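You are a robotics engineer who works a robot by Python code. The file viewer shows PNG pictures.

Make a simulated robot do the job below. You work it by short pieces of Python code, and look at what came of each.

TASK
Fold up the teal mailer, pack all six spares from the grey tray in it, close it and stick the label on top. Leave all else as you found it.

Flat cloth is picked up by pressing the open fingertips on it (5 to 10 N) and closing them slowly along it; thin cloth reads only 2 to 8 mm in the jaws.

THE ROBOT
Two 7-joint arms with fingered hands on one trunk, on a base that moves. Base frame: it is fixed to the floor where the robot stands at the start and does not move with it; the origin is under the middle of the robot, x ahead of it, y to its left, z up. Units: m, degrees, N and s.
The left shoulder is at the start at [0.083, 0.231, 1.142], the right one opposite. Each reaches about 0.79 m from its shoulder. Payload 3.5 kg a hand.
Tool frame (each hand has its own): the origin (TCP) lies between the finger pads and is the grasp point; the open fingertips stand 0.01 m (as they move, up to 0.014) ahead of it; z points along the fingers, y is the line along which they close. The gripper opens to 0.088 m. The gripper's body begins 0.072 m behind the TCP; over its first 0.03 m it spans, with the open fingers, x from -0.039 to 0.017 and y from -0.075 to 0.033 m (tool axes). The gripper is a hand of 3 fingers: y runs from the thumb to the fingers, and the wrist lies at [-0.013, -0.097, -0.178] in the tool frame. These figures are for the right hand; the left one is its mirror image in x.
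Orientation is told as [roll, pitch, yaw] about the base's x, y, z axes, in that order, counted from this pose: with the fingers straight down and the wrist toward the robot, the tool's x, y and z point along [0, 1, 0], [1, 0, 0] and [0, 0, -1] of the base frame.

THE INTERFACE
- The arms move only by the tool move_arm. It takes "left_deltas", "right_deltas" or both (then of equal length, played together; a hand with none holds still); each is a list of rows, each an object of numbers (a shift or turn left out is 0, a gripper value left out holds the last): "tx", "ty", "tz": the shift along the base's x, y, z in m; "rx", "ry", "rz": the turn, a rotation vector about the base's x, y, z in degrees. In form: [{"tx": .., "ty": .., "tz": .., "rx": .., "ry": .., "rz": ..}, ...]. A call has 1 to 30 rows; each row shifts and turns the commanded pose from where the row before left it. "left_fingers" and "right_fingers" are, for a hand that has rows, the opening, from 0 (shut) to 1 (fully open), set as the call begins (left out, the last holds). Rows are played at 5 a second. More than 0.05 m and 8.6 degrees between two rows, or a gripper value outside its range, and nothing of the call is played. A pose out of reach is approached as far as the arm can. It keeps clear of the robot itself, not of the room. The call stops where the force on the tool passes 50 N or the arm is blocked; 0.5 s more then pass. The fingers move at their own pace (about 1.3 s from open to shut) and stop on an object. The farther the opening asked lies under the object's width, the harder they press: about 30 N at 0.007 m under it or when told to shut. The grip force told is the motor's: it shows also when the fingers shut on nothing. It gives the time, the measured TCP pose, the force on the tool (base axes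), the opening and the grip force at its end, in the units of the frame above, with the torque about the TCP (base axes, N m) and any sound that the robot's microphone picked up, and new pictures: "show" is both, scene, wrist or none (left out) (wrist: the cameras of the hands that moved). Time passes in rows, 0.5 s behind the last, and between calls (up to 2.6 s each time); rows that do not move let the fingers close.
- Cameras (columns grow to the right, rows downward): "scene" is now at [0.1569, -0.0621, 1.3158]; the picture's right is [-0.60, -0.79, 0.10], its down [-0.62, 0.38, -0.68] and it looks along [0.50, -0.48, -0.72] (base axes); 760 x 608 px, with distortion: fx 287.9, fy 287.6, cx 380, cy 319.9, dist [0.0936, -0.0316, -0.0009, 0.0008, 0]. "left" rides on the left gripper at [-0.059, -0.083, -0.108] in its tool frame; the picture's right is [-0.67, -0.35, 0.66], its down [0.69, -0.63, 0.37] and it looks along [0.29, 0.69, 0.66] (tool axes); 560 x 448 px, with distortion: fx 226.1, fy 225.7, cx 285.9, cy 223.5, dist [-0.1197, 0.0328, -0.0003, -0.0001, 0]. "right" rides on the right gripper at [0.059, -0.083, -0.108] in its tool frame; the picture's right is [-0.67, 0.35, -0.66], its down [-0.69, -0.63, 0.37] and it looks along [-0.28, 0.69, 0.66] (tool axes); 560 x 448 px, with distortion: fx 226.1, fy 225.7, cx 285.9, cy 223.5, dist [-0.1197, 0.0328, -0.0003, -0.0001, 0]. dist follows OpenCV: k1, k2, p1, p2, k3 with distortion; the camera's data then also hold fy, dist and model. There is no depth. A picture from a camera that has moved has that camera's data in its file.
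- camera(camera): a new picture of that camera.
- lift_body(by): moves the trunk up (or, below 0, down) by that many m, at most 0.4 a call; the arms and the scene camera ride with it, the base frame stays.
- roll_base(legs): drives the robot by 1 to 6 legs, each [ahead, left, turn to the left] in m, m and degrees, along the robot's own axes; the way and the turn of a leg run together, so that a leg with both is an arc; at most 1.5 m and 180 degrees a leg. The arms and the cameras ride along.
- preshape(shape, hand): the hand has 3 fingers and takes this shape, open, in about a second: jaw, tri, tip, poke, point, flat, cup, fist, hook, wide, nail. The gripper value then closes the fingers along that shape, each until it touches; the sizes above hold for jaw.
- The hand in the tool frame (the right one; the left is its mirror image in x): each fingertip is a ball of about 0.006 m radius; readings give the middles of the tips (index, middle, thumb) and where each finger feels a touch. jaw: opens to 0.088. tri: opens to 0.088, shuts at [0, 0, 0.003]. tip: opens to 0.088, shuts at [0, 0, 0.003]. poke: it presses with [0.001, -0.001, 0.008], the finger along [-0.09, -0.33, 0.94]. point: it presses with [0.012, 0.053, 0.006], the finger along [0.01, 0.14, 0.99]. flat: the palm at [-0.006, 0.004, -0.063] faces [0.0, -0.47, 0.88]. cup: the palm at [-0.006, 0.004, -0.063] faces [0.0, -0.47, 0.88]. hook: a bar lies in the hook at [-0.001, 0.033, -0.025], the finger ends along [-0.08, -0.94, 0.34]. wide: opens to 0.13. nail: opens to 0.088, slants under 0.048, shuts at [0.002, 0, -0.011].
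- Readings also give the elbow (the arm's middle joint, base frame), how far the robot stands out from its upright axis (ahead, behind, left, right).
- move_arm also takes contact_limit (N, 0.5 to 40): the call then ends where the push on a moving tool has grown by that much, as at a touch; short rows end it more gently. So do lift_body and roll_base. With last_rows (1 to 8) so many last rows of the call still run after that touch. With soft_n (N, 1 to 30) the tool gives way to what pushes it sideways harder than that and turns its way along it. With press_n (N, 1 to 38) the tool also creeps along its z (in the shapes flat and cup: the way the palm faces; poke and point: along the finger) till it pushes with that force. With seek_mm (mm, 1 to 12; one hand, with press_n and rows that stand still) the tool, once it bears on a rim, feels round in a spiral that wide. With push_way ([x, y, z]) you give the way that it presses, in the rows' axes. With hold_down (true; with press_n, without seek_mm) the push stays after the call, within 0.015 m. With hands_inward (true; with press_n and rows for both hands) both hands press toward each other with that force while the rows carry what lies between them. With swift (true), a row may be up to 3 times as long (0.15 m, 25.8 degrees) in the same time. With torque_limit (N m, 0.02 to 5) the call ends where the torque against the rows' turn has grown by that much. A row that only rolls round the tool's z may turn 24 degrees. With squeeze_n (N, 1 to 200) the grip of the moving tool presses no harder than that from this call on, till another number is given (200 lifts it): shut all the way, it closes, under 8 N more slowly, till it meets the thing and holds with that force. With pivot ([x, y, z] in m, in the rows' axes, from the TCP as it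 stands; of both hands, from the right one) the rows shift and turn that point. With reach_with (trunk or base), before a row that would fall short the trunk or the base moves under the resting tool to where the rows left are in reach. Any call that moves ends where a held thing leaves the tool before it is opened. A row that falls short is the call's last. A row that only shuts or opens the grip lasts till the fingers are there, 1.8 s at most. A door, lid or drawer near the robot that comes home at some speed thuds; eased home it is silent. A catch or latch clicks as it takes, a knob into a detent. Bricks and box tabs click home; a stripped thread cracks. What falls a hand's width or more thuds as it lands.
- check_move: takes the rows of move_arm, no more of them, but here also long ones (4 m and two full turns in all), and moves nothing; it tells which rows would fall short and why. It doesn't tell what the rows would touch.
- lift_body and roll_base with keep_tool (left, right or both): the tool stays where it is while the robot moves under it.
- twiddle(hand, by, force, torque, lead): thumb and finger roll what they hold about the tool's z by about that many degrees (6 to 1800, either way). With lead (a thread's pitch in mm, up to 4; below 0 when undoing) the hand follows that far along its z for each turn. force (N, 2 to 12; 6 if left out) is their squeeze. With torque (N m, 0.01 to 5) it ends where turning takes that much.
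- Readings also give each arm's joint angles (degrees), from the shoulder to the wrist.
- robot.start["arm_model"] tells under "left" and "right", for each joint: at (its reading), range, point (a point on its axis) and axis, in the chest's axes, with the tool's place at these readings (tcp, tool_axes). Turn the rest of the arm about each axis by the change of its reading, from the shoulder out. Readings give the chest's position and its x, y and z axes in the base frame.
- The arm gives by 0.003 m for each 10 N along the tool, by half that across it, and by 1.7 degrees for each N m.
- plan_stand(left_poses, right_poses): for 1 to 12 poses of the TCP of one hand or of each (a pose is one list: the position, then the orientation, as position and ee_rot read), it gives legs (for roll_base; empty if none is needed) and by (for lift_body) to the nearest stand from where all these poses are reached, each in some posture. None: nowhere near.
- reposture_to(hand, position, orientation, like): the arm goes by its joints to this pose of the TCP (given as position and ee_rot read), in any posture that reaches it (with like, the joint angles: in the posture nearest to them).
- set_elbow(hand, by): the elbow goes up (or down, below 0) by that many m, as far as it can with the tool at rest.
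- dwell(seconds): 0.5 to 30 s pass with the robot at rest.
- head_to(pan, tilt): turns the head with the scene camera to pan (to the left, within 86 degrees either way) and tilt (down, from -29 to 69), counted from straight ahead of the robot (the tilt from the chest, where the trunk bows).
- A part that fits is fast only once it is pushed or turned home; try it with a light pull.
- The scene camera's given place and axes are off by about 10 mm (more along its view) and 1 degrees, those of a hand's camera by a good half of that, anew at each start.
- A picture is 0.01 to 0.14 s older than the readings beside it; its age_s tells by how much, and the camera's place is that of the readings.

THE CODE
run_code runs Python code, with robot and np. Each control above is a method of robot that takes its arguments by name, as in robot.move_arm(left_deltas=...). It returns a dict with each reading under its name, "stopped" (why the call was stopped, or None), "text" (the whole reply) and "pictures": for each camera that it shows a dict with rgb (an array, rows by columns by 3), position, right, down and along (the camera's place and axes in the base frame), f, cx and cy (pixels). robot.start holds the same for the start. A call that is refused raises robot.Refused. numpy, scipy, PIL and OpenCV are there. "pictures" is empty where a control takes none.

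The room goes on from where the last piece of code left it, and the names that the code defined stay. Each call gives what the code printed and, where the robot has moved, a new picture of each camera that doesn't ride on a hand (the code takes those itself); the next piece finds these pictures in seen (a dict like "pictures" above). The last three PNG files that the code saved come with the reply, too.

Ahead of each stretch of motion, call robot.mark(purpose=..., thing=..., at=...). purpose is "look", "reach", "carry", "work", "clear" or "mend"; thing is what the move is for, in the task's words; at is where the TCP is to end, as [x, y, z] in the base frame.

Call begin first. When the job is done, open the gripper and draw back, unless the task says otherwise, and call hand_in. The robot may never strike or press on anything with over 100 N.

Request:
begin()

```text
The code runs in /workdir/runs/start0.
clock: 0.0
left_position: [0.4682, -0.0382, 1.1537]
left_ee_rot: [0.0, 0.1, 0.0]
left_force: [0.1, 0.1, 0.1]
left_wrist_torque: [-0.02, 0.04, -0.01]
left_finger_gap: 0.0876
left_grasp_force: 0.1
left_shape: jaw
left_fingertips: [[-0.0048, 0.0486, 0.0017], [0.0093, 0.0496, 0.003], [0.0002, -0.0503, 0.0014]]
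left_joint angles: [122.5, 37.4, -67.4, 97.9, 121.5, -120.1, 127.2]
left_elbow: [0.351, 0.2563, 1.2805]
right_position: [0.3142, -0.4212, 0.9789]
right_ee_rot: [0.0, 0.1, 0.0]
right_force: [0.7, -0.2, 0.1]
right_wrist_torque: [0.01, 0.02, -0.03]
right_finger_gap: 0.0875
right_grasp_force: 0.1
right_shape: jaw
right_fingertips: [[0.0052, 0.0496, 0.0023], [-0.0097, 0.0494, 0.0029], [-0.0002, -0.0498, 0.0009]]
right_joint angles: [-57.6, 75.8, 68.7, 139.1, 98.9, -67.7, 46.6]
right_elbow: [-0.0563, -0.52, 1.1509]
trunk travel left (down, up): [-0.2, 0.255]
robot x, y, heading: [-0.0005, -0.0003, 0.0]
stands out: [0.533, 0.23, 0.315, 0.587]
chest position: [0.024, -0.002, 1.1212]
chest axes: [[0.9849, 0.0003, -0.173], [0.0, 1.0, 0.0016], [0.173, -0.0016, 0.9849]]
head pan, tilt: [-37.8, 38.6]
at 0 s; pictures: scene
```

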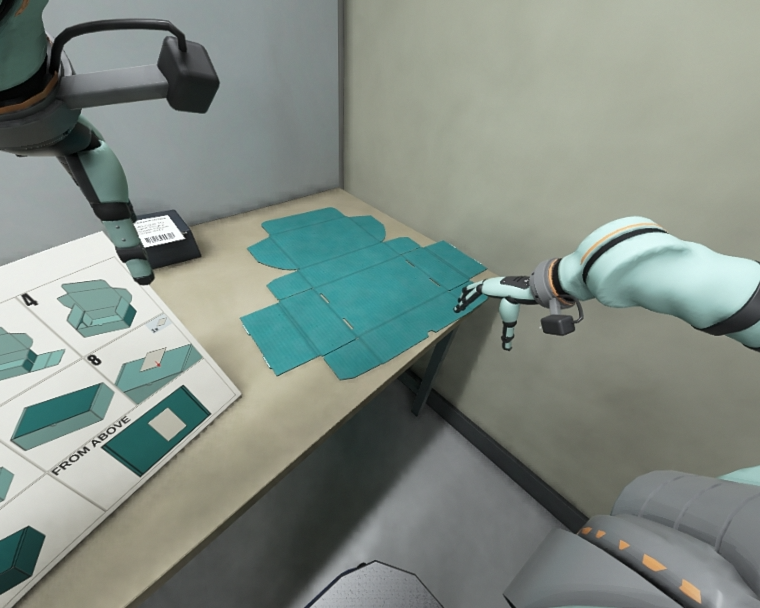

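```python
from PIL import Image
import cv2, json
s=robot.start
for k,v in s.items():
    if k not in ('pictures','text'): print(k, v)
print(s['pictures'].keys())
def save(p,name,scale=1,box=None):
    im=Image.fromarray(p['rgb'] if isinstance(p,dict) else p)
    if box: im=im.crop(box)
    if scale!=1: im=im.resize((int(im.width*scale),int(im.height*scale)),Image.LANCZOS)
    im.save(name)
P={}
for c in ['scene','left','right']:
    r=robot.camera(camera=c)
    P[c]=r['pictures'][c]
    print({k:v for k,v in P[c].items() if k!='rgb'})
save(P['scene'],'s.png',2); save(P['left'],'l.png',2); save(P['right'],'r.png',2)
```

```text
stopped None
clock 0.0
left_position [0.4682, -0.0382, 1.1537]
left_ee_rot [0.0, 0.1, 0.0]
left_force [0.1, 0.1, 0.1]
left_wrist_torque [-0.02, 0.04, -0.01]
left_finger_gap 0.0876
left_grasp_force 0.1
left_shape jaw
left_fingertips [[-0.0048, 0.0486, 0.0017], [0.0093, 0.0496, 0.003], [0.0002, -0.0503, 0.0014]]
left_joint angles [122.5, 37.4, -67.4, 97.9, 121.5, -120.1, 127.2]
left_elbow [0.351, 0.2563, 1.2805]
right_position [0.3142, -0.4212, 0.9789]
right_ee_rot [0.0, 0.1, 0.0]
right_force [0.7, -0.2, 0.1]
right_wrist_torque [0.01, 0.02, -0.03]
right_finger_gap 0.0875
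right_grasp_force 0.1
right_shape jaw
right_fingertips [[0.0052, 0.0496, 0.0023], [-0.0097, 0.0494, 0.0029], [-0.0002, -0.0498, 0.0009]]
right_joint angles [-57.6, 75.8, 68.7, 139.1, 98.9, -67.7, 46.6]
right_elbow [-0.0563, -0.52, 1.1509]
trunk travel left (down, up) [-0.2, 0.255]
robot x, y, heading [-0.0005, -0.0003, 0.0]
stands out [0.533, 0.23, 0.315, 0.587]
chest position [0.024, -0.002, 1.1212]
chest axes [[0.9849, 0.0003, -0.173], [0.0, 1.0, 0.0016], [0.173, -0.0016, 0.9849]]
head pan, tilt [-37.8, 38.6]
arm_model {'left': {'at': [122.46, 37.39, -67.36, 97.94, 121.48, -120.15, 127.2], 'range': [[-66.0, 170.0], [-23.0, 147.0], [-147.0, 147.0], [2.0, 144.0], [-164.0, 164.0], [-164.0, 164.0], [-172.0, 172.0]], 'point': [[0.0374, 0.1748, 0.0006], [0.0542, 0.2332, 0.0298], [0.1256, 0.2496, 0.0826], [0.294, 0.2598, 0.2122], [0.3125, 0.1706, 0.2423], [0.3031, -0.0217, 0.2688], [0.3433, -0.0218, 0.2313]], 'axis': [[0.0004, -0.9558, -0.294], [-0.5386, -0.2479, 0.8053], [-0.7906, -0.1817, -0.5847], [0.6092, -0.1374, -0.781], [0.0482, 0.9895, -0.1365], [-0.8359, 0.5235, -0.1651], [-0.7318, 0.0019, 0.6816]], 'slides': [False, False, False, False, False, False, False], 'tcp': [0.4295, -0.0349, 0.1106], 'tool_axes': [[0.0004, 1.0, -0.0024], [0.9847, 0.0, 0.1742], [0.1742, -0.0025, -0.9847]]}, 'right': {'at': [-57.62, 75.81, 68.67, 139.07, 98.9, -67.73, 46.6], 'range': [[-66.0, 170.0], [-23.0, 147.0], [-147.0, 147.0], [2.0, 144.0], [-164.0, 164.0], [-164.0, 164.0], [-172.0, 172.0]], 'point': [[0.0373, -0.1712, 0.0011], [0.0205, -0.2358, 0.0101], [-0.0193, -0.3169, 0.0088], [-0.087, -0.5186, 0.0134], [0.0058, -0.5085, 0.0353], [0.1807, -0.4311, 0.0704], [0.2209, -0.4312, 0.0329]], 'axis': [[-0.0009, -0.9549, 0.2971], [-0.5373, 0.251, 0.8052], [-0.44, -0.8979, -0.0137], [-0.2388,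 0.1023, 0.9657], [0.8995, 0.398, 0.1803], [0.7949, -0.5946, 0.1208], [0.7315, -0.0019, -0.6819]], 'slides': [False, False, False, False, False, False, False], 'tcp': [0.307, -0.4189, -0.088], 'tool_axes': [[0.0, 1.0, -0.0028], [0.9848, 0.0005, 0.1738], [0.1738, -0.0027, -0.9848]]}}
dict_keys(['scene', 'right', 'left'])
{'position': array([ 0.1569, -0.0621,  1.3158]), 'right': array([-0.6037, -0.7903,  0.1048]), 'down': array([-0.6206,  0.3834, -0.684 ]), 'along': array([ 0.5004, -0.4779, -0.7219]), 'f': 287.9, 'cx': 380.0, 'cy': 319.9, 'fy': 287.6, 'dist': array([ 0.0936, -0.0316, -0.0009,  0.0008,  0.    ]), 'model': 'radial', 'age_s': 0.03}
{'position': array([ 0.3856, -0.0981,  1.2629]), 'right': array([-0.3488, -0.6691, -0.6563]), 'down': array([-0.6301,  0.6858, -0.3644]), 'along': array([ 0.6938,  0.2864, -0.6608]), 'f': 226.1, 'cx': 285.9, 'cy': 223.5, 'fy': 225.7, 'dist': array([-1.197e-01,  3.280e-02, -3.000e-04, -1.000e-04,  0.000e+00]), 'model': 'radial', 'age_s': 0.024}
{'position': array([ 0.2311, -0.3634,  1.0867]), 'right': array([ 0.3499, -0.6709,  0.6538]), 'down': array([-0.6297, -0.6852, -0.366 ]), 'along': array([ 0.6935, -0.2836, -0.6622]), 'f': 226.1, 'cx': 285.9, 'cy': 223.5, 'fy': 225.7, 'dist': array([-1.197e-01,  3.280e-02, -3.000e-04, -1.000e-04,  0.000e+00]), 'model': 'radial', 'age_s': 0.04}
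at 0 s; pictures: s.png, l.png, r.png
```

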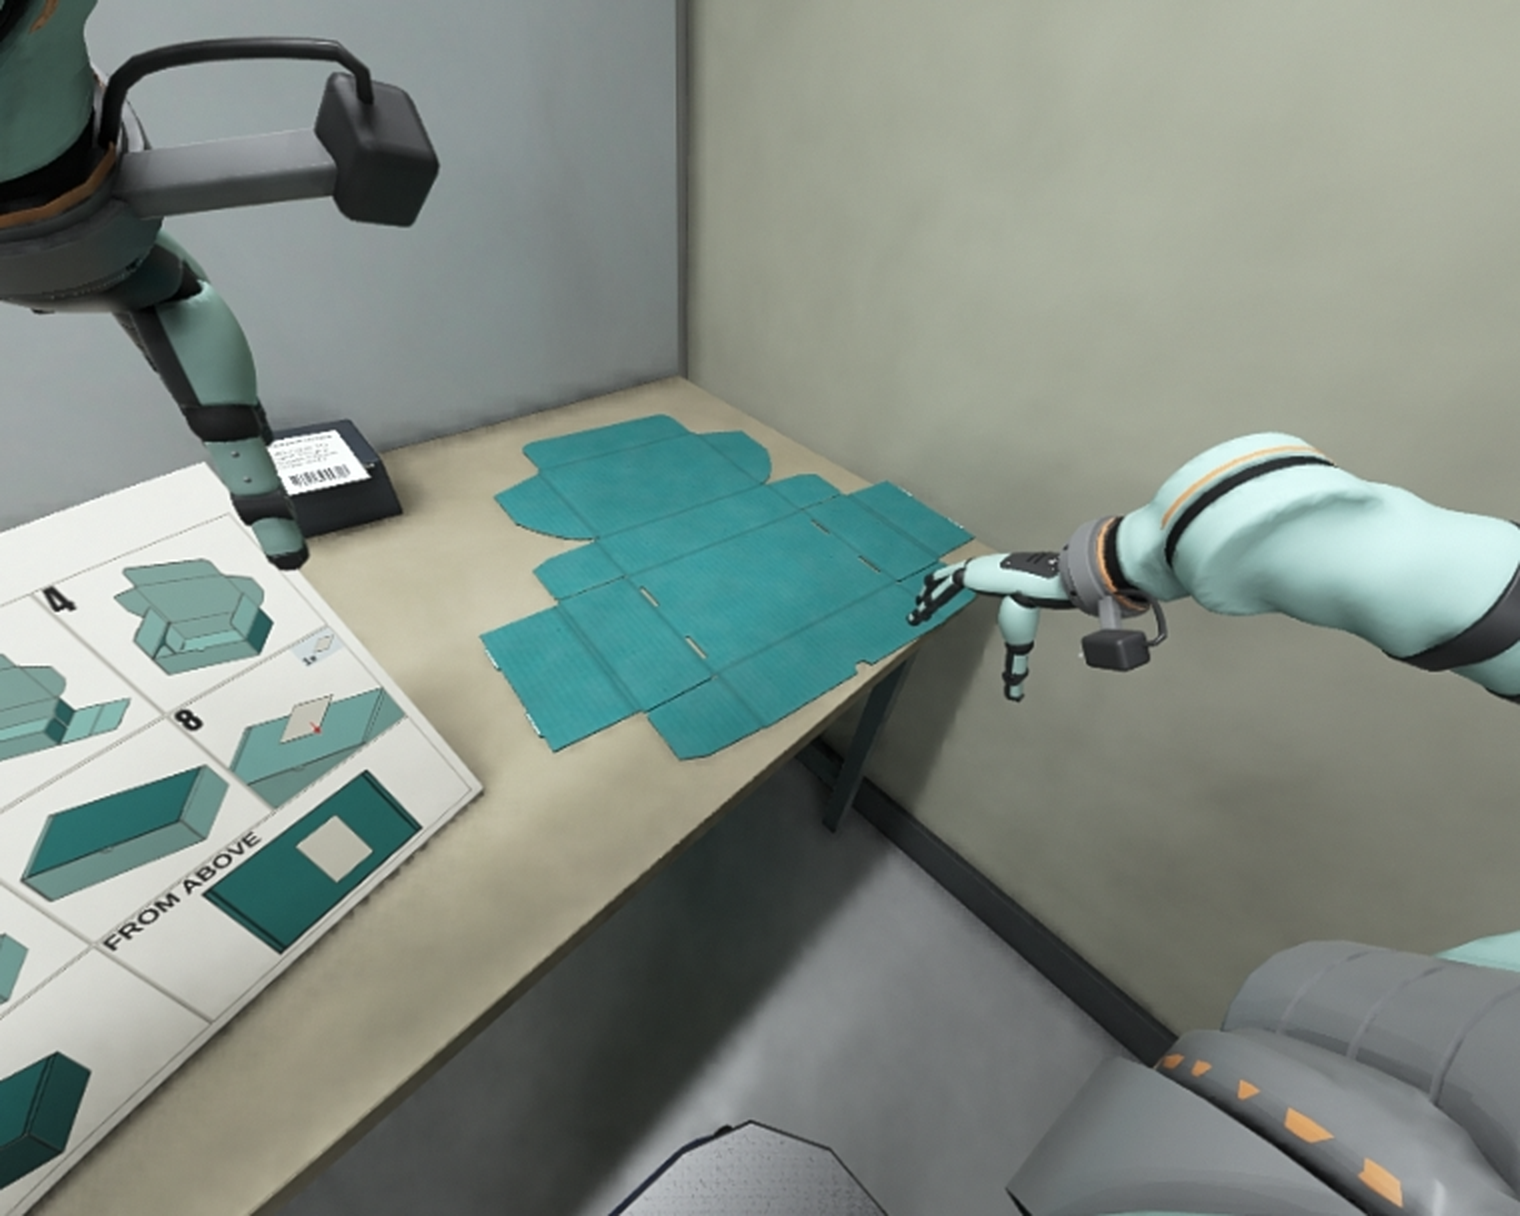

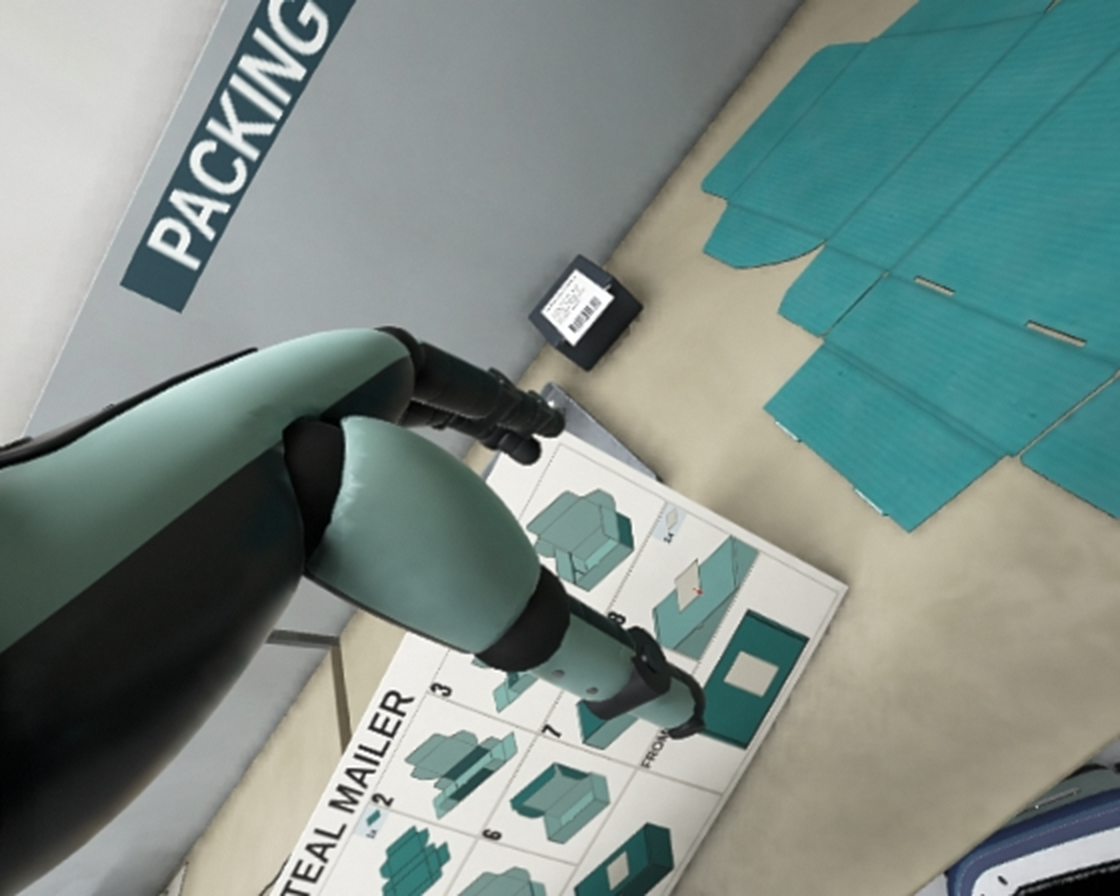

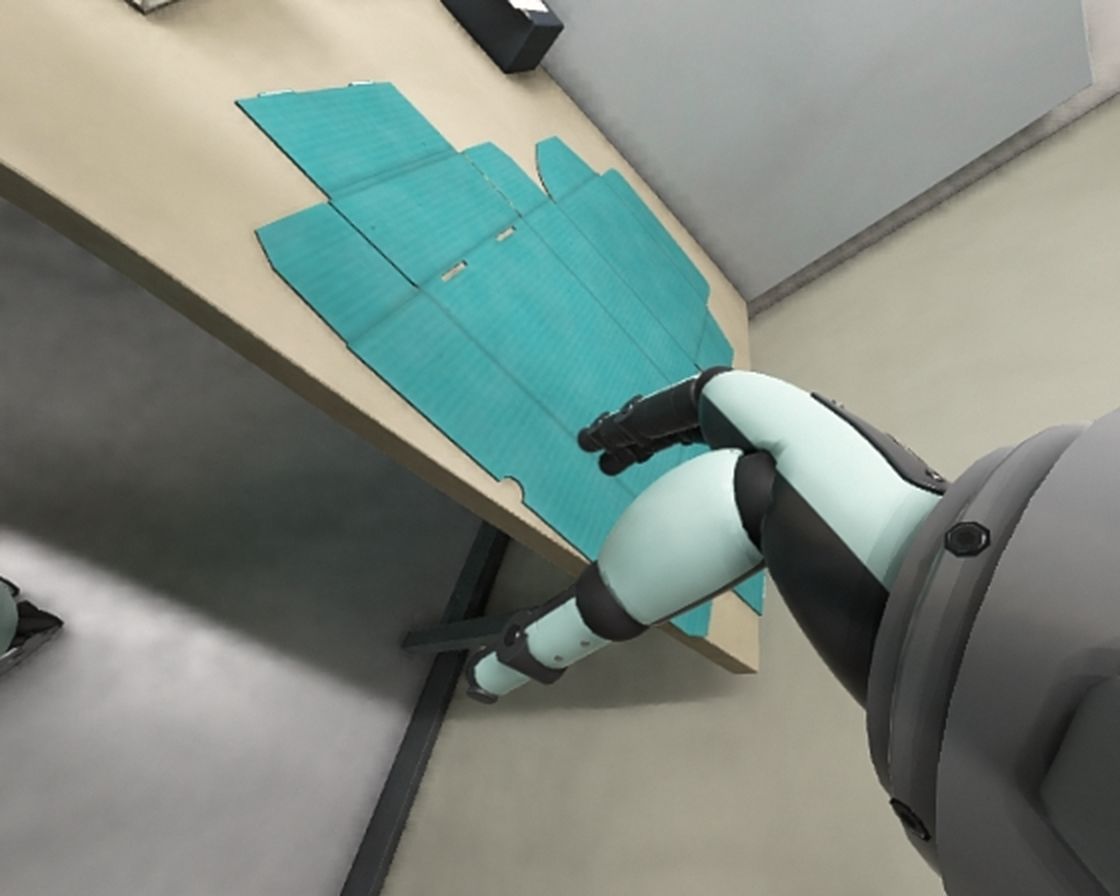

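```python
robot.mark(purpose="look", thing="instruction card and grey tray", at=[0.4682,-0.0382,1.1537])
r=robot.head_to(pan=22,tilt=38)
print(r['text'])
P['s2']=r['pictures']['scene']
save(P['s2'],'s.png',2)
```

```text
clock: 1.7
left_position: [0.4686, -0.0383, 1.1537]
left_ee_rot: [0.1, 0.1, 0.0]
left_force: [-0.2, 0.9, 0.1]
left_wrist_torque: [-0.02, 0.01, 0.03]
left_finger_gap: 0.0876
left_grasp_force: 0.2
left_shape: jaw
left_fingertips: [[-0.0048, 0.0486, 0.0017], [0.0093, 0.0496, 0.003], [0.0002, -0.0503, 0.0014]]
left_joint angles: [122.5, 37.3, -67.4, 97.8, 121.5, -120.2, 127.1]
left_elbow: [0.3536, 0.2583, 1.2778]
right_position: [0.3145, -0.4216, 0.979]
right_ee_rot: [0.1, 0.1, 0.0]
right_force: [0.4, 0.1, -0.6]
right_wrist_torque: [0.01, 0.0, 0.0]
right_finger_gap: 0.0875
right_grasp_force: 0.0
right_shape: jaw
right_fingertips: [[0.0052, 0.0496, 0.0023], [-0.0097, 0.0494, 0.0029], [-0.0002, -0.0498, 0.0009]]
right_joint angles: [-57.6, 75.9, 68.7, 138.9, 99.1, -67.7, 46.5]
right_elbow: [-0.0565, -0.5215, 1.149]
trunk travel left (down, up): [-0.2, 0.255]
robot x, y, heading: [-0.0005, -0.0003, 0.0]
stands out: [0.533, 0.23, 0.315, 0.587]
chest position: [0.024, -0.002, 1.1212]
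chest axes: [[0.9849, 0.0003, -0.173], [0.0, 1.0, 0.0016], [0.173, -0.0016, 0.9849]]
head pan, tilt: [21.9, 38.0]
at 2 s; pictures: scene, s.png
```

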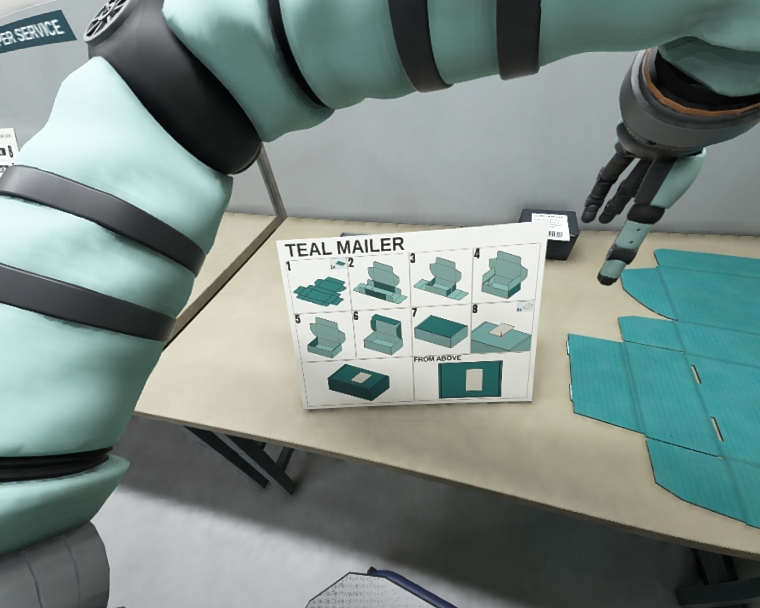

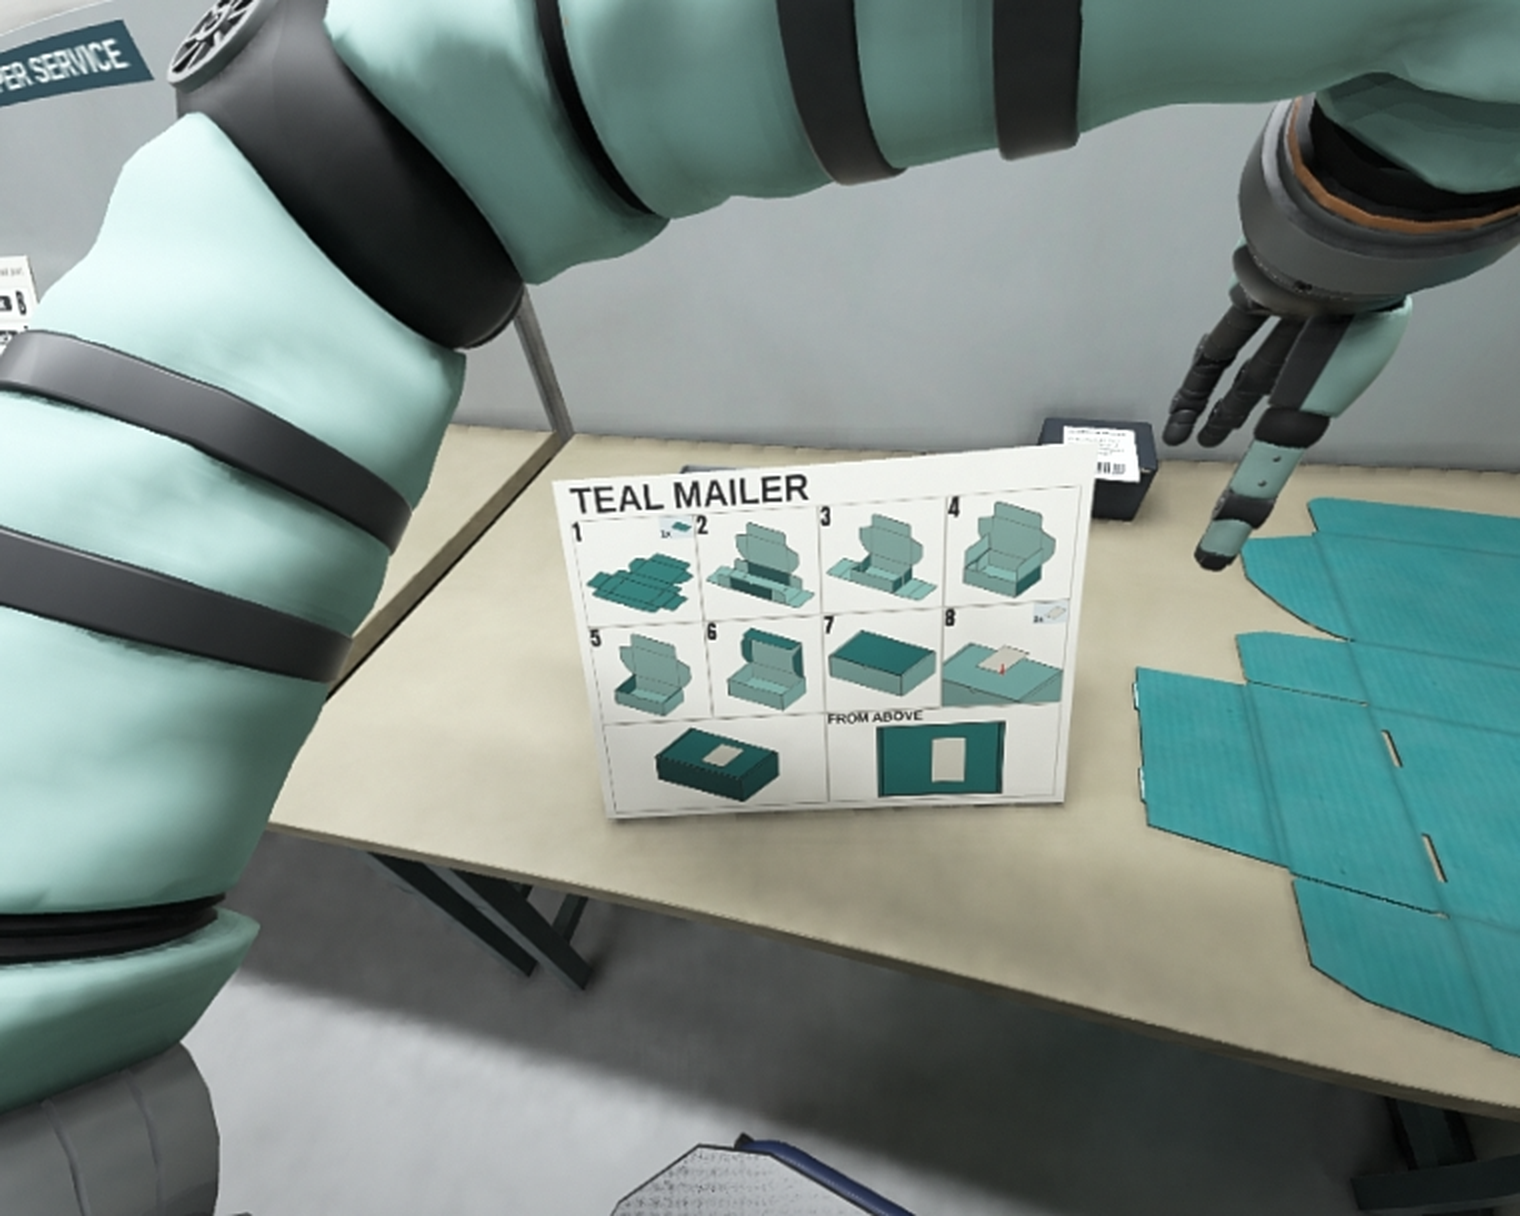

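```python
def shot(c='scene',n=1):
    ps=[robot.camera(camera=c)['pictures'][c] for i in range(n)]
    p=dict(ps[-1]); p['rgb']=np.mean([q['rgb'].astype(float) for q in ps],0).round().astype(np.uint8)
    return p
P['s2']=shot('scene',4)
save(P['s2'],'a.png',6,(270,215,555,415))
P['l0']=shot('left',4)
save(P['l0'],'b.png',4,(130,170,440,448))
```

```text
at 2 s; pictures: a.png, b.png
```

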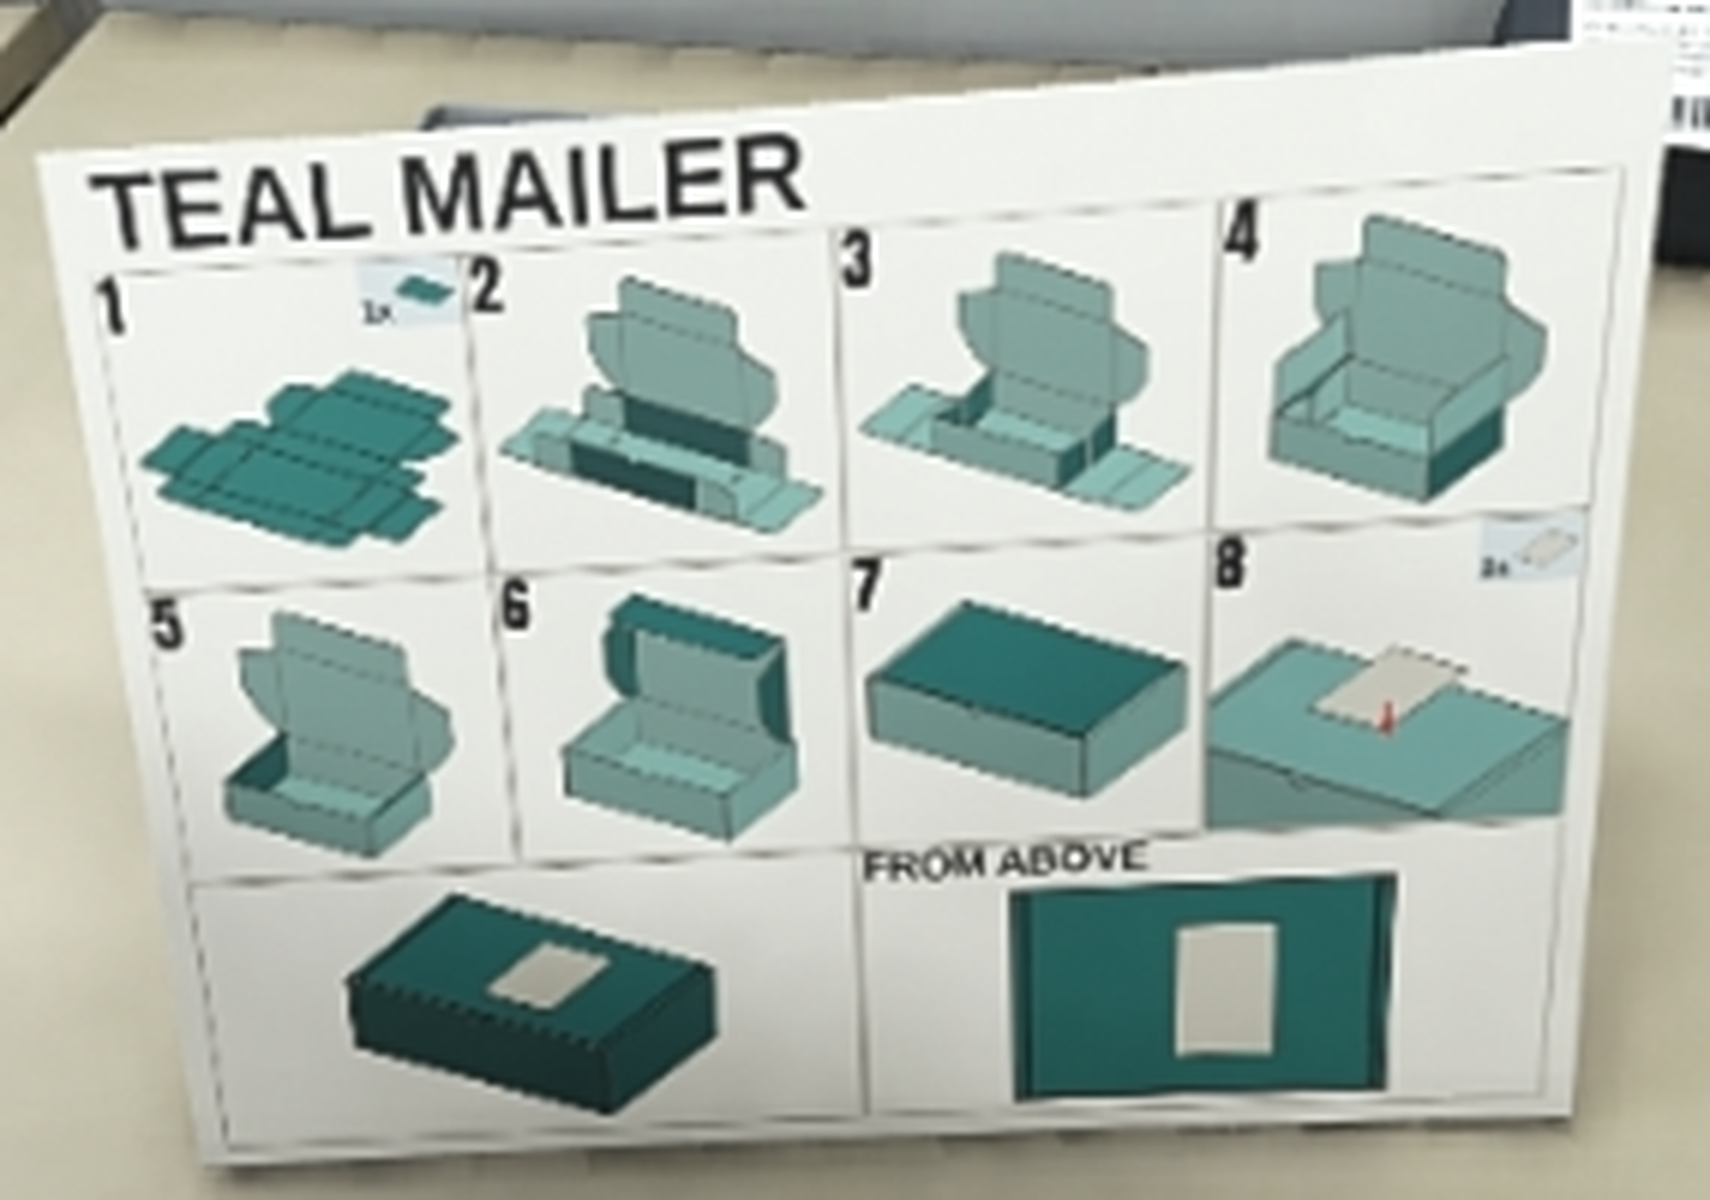

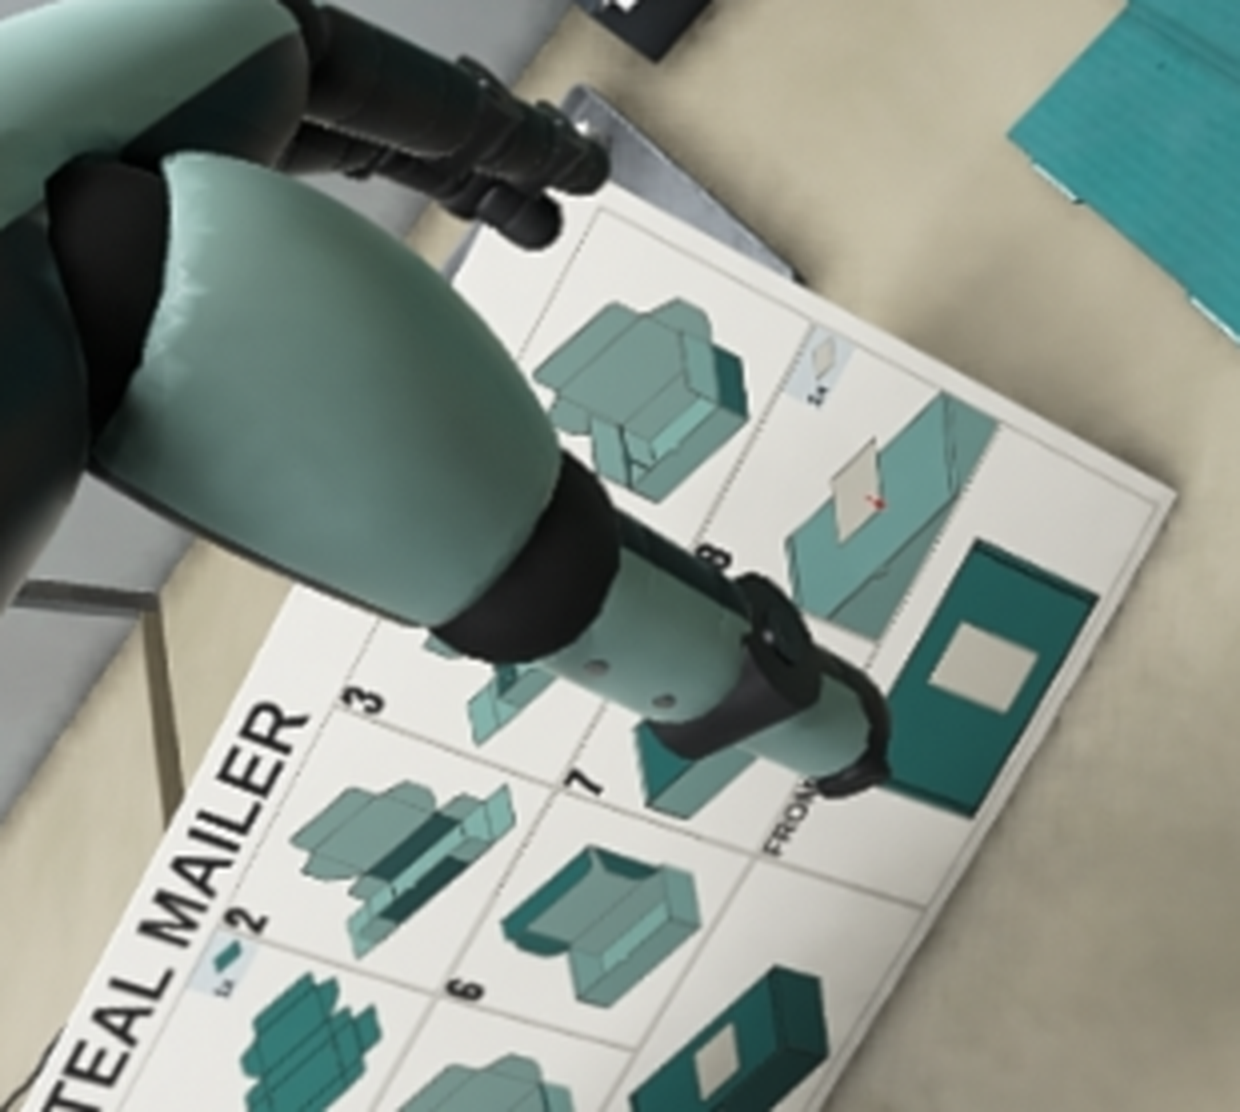

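```python
np.set_printoptions(precision=4,suppress=True,linewidth=160)
from scipy.spatial.transform import Rotation as Rot
from scipy.optimize import least_squares
def Kof(p): return np.array([[p['f'],0,p['cx']],[0,p['fy'],p['cy']],[0,0,1.]])
def Rof(p):
    R=np.array([p['right'],p['down'],p['along']],float)
    u,_,vt=np.linalg.svd(R); return u@vt
def ray(p,uv):
    x=cv2.undistortPointsIter(np.array([[uv]],float),Kof(p),np.array(p['dist'],float),None,None,(3,100,1e-10))[0,0]
    d=Rof(p).T@np.array([x[0],x[1],1]); return d/np.linalg.norm(d)
def proj(p,X):
    X=np.atleast_2d(np.array(X,float)); c=(X-p['position'])@Rof(p).T
    x=c[:,0]/c[:,2]; y=c[:,1]/c[:,2]; k1,k2,p1,p2,k3=p['dist']; r2=x*x+y*y
    f=1+k1*r2+k2*r2*r2
    xd=x*f+2*p1*x*y+p2*(r2+2*x*x); yd=y*f+p1*(r2+2*y*y)+2*p2*x*y
    uv=np.stack([p['f']*xd+p['cx'],p['fy']*yd+p['cy']],1)
    lim=2.3 if k1>0 else 6
    uv[(c[:,2]<=0)|(r2>lim*1.5)]=np.nan
    return uv
def onz(p,uv,z):
    d=ray(p,uv); return p['position']+d*(z-p['position'][2])/d[2]
def tri(obs):
    A=np.zeros((3,3));b=np.zeros(3)
    for p,uv in obs:
        d=ray(p,uv);M=np.eye(3)-np.outer(d,d);A+=M;b+=M@p['position']
    X=np.linalg.solve(A,b)
    return X,[float(np.round(np.linalg.norm(proj(p,X)[0]-uv),1)) for p,uv in obs]
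P['r0']=shot('right',4)
h=lambda a,b:(a/2-.25,b/2-.25)
S,L,R_,S2=P['scene'],P['l0'],P['r0'],P['s2']
print(tri([(S,h(553,751)),(L,h(909,531)),(R_,h(236,101)),(S2,h(1147,824))]))
print(tri([(S,h(480,636)),(L,h(764,407)),(R_,h(390,82)),(S2,h(1138,667))]))
print(tri([(S,h(647,712)),(L,h(1020,458)),(R_,h(329,203)),(S2,h(1293,880))]))
print(tri([(S,h(682,759)),(R_,h(256,231)),(S2,h(1311,964))]))
print(tri([(S,h(495,497)),(L,h(704,250)),(R_,h(538,143))]))
print(tri([(S,h(695,647)),(L,h(1056,333)),(R_,h(455,270)),(S2,h(1435,858))]))
print(tri([(S,h(649,596)),(L,h(935,285)),(R_,h(506,234)),(S2,h(1392,748))]))
print('card',tri([(S,h(483,791)),(L,h(848,587)),(S2,h(1065,802))]))
print('card top',tri([(S,h(205,463)),(S2,h(1096,443)),(L,h(556,428))]))
```

```text
(array([ 0.4769, -0.1352,  0.8484]), [5.3, 3.4, 3.9, 6.7])
(array([ 0.6459, -0.1308,  0.8502]), [3.8, 5.0, 0.4, 6.4])
(array([ 0.4664, -0.224 ,  0.8524]), [4.3, 5.1, 4.3, 8.3])
(array([ 0.4023, -0.2238,  0.8552]), [5.1, 8.1, 5.6])
(array([ 0.8922, -0.2255,  0.8365]), [2.9, 7.2, 8.1])
(array([ 0.5128, -0.3087,  0.857 ]), [4.4, 7.4, 2.0, 9.4])
(array([ 0.6097, -0.3065,  0.855 ]), [3.4, 6.7, 1.9, 8.1])
card (array([ 0.4689, -0.0733,  0.8525]), [6.1, 4.8, 7.6])
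card top (array([ 0.576 , -0.022 ,  1.1038]), [6.1, 1.3, 3.4])
at 2 s; pictures: none, as the robot has not moved
```

```python
from PIL import ImageDraw, ImageFont
try: FONT=ImageFont.load_default(size=14)
except: FONT=None
def zoom(p,name,box=None,scale=4,step=20,pts=None,lines=None,gamma=1.0,grid=True):
    a=p['rgb']
    if gamma!=1: a=(255*(a/255.)**gamma).astype(np.uint8)
    if box is None: box=(0,0,a.shape[1],a.shape[0])
    im=Image.fromarray(a).crop(box); im=im.resize((int(im.width*scale),int(im.height*scale)),Image.BICUBIC)
    d=ImageDraw.Draw(im)
    T=lambda u,v:((u-box[0]+.5)*scale,(v-box[1]+.5)*scale)
    if grid:
        for u in range(-(-box[0]//step)*step,box[2],step):
            x=T(u,0)[0]; d.line([(x,0),(x,8)],fill=(255,0,0)); d.text((x+2,8),str(u),fill=(255,0,0),font=FONT)
            for v in range(-(-box[1]//step)*step,box[3],step):
                y=T(0,v)[1]; d.line([(x-2,y),(x+2,y)],fill=(255,0,0)); d.line([(x,y-2),(x,y+2)],fill=(255,0,0))
        for v in range(-(-box[1]//step)*step,box[3],step):
            y=T(0,v)[1]; d.line([(0,y),(8,y)],fill=(255,0,0)); d.text((9,y-7),str(v),fill=(255,0,0),font=FONT)
    if pts is not None:
        for q in pts:
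            if np.isfinite(q).all():
                x,y=T(*q); d.ellipse([x-3,y-3,x+3,y+3],outline=(255,255,0))
    if lines is not None:
        for ln in lines:
            q=[T(*k) for k in ln if np.isfinite(k).all()]
            if len(q)>1: d.line(q,fill=(255,0,255),width=1)
    im.save(name)
zoom(S,'a.png',(230,180,530,390),5)
zoom(R_,'b.png',(100,20,400,350),4)
zoom(L,'c.png',(250,0,560,310),4)
```

```text
at 2 s; pictures: a.png, b.png, c.png
```

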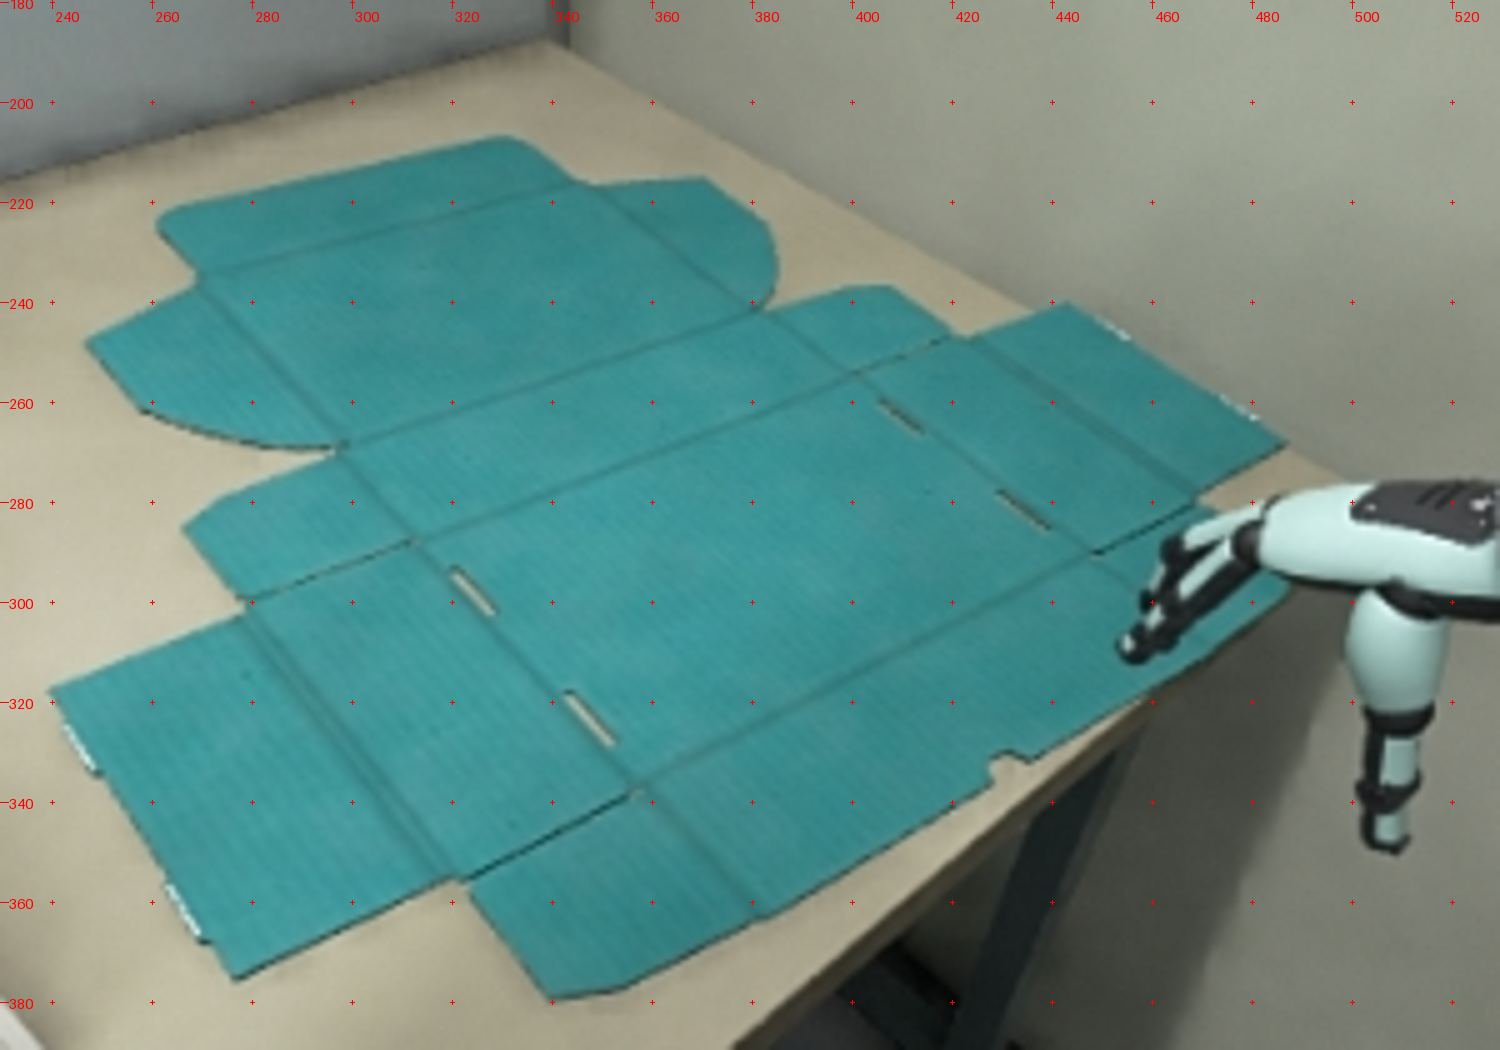

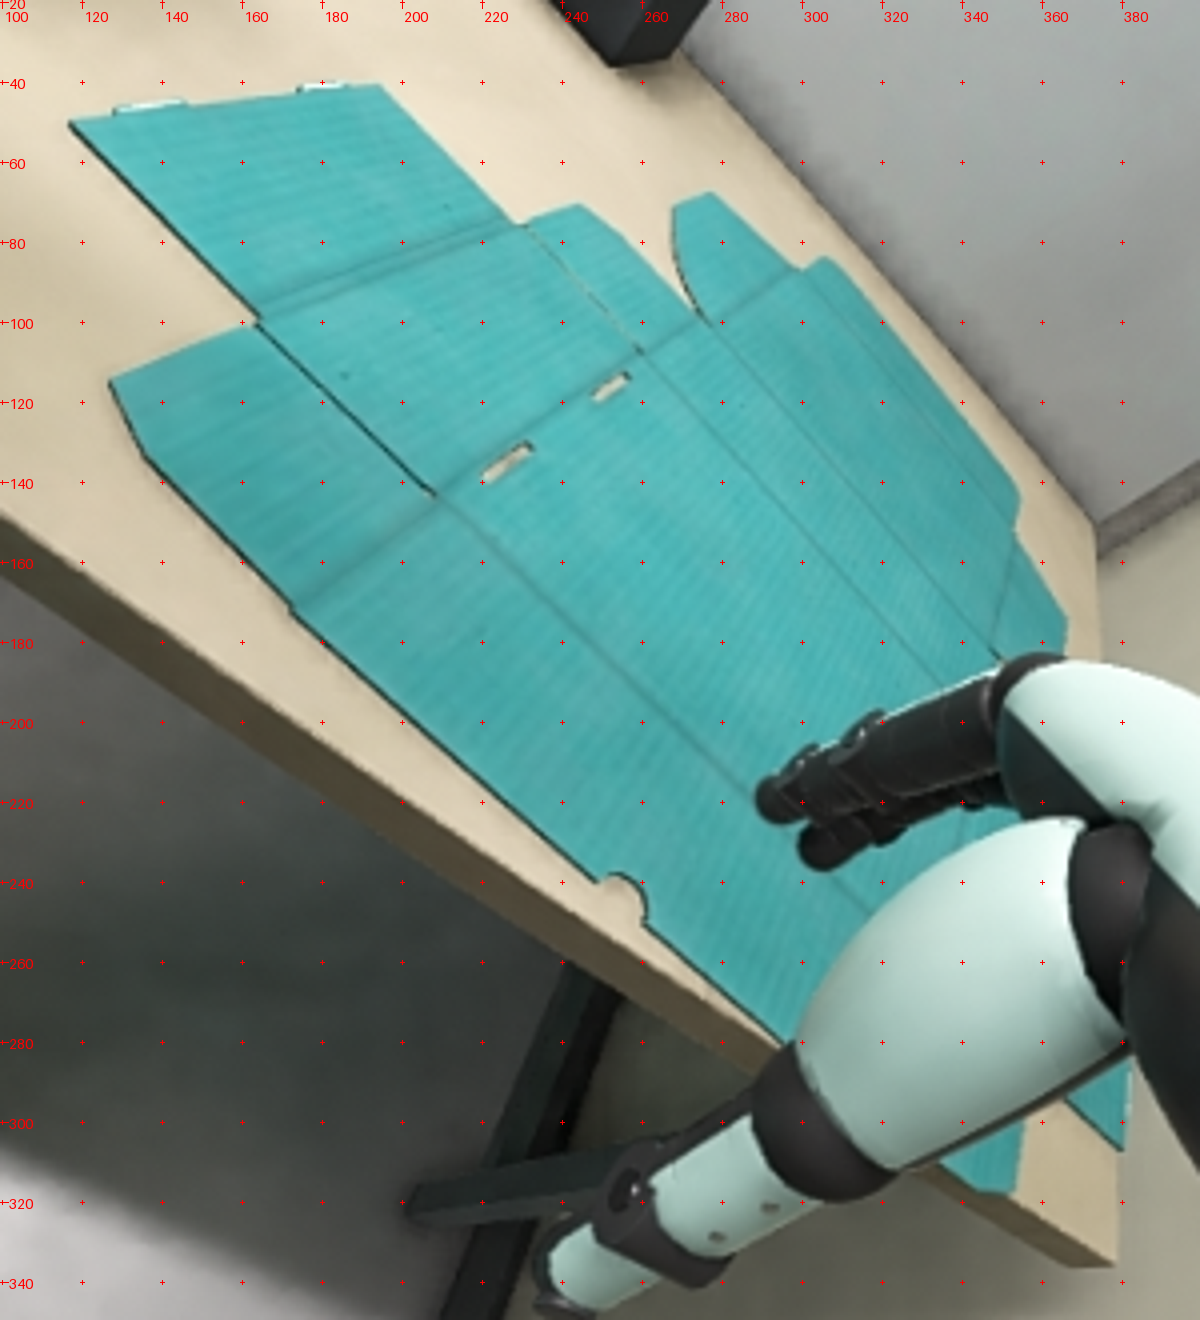

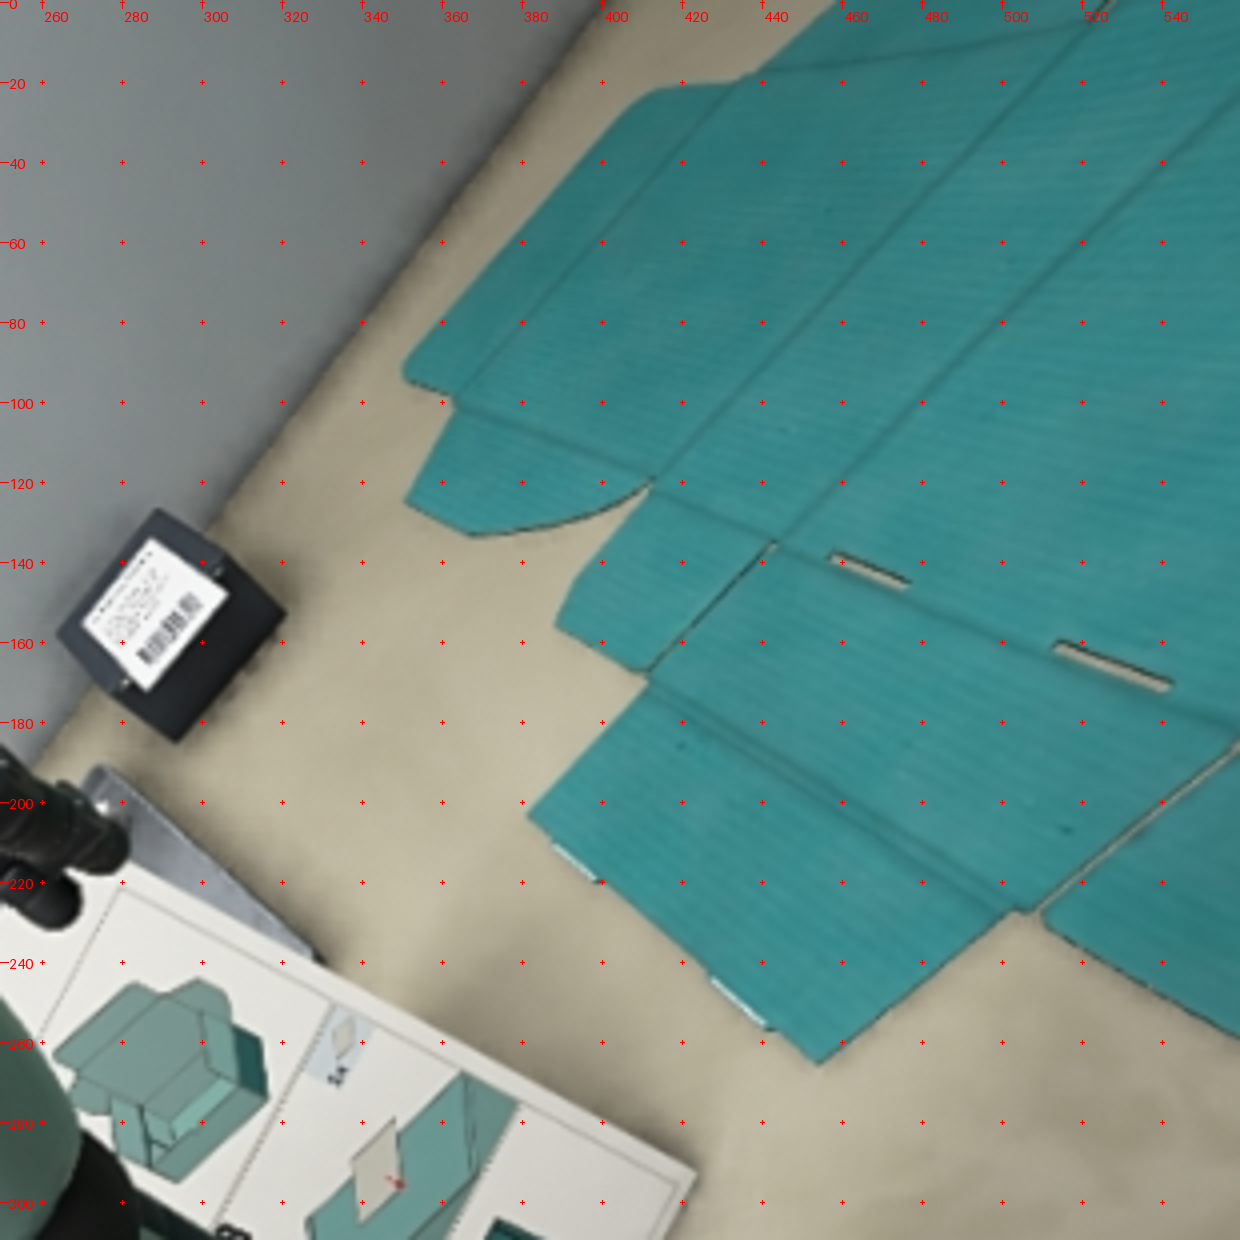

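```python
def Rtool(rpy):
    return Rot.from_euler('xyz',rpy,degrees=True).as_matrix()@np.array([[0,1,0],[1,0,0],[0,0,-1.]]).T
def tips(r,side):
    R=Rtool(r[side+'_ee_rot']); return np.array(r[side+'_position'])+np.array(r[side+'_fingertips'])@R.T
r2=r
zoom(S2,'a.png',(500,180,760,540),4,pts=proj(S2,tips(r2,'left')))
zoom(L,'b.png',(220,170,400,400),5,pts=proj(L,tips(s,'left')))
zoom(R_,'c.png',(200,180,380,380),5,pts=proj(R_,tips(s,'right')))
print(proj(S,tips(s,'right')),proj(S,tips(s,'left')),proj(S2,tips(r2,'left')),proj(L,tips(s,'left')),proj(R_,tips(s,'right')))
```

```text
[[446.7145 301.9969]
 [452.3665 299.3759]
 [494.3339 336.3499]] [[117.7256 210.4598]
 [ 99.2653 214.154 ]
 [133.3696 267.5889]] [[585.4428 208.4417]
 [568.8812 207.9737]
 [583.5573 263.9355]] [[273.6183 218.2603]
 [263.1415 229.9927]
 [326.8601 342.2843]] [[297.5127 214.4196]
 [308.9232 227.5595]
 [244.7881 338.0665]]
at 2 s; pictures: a.png, b.png, c.png
```

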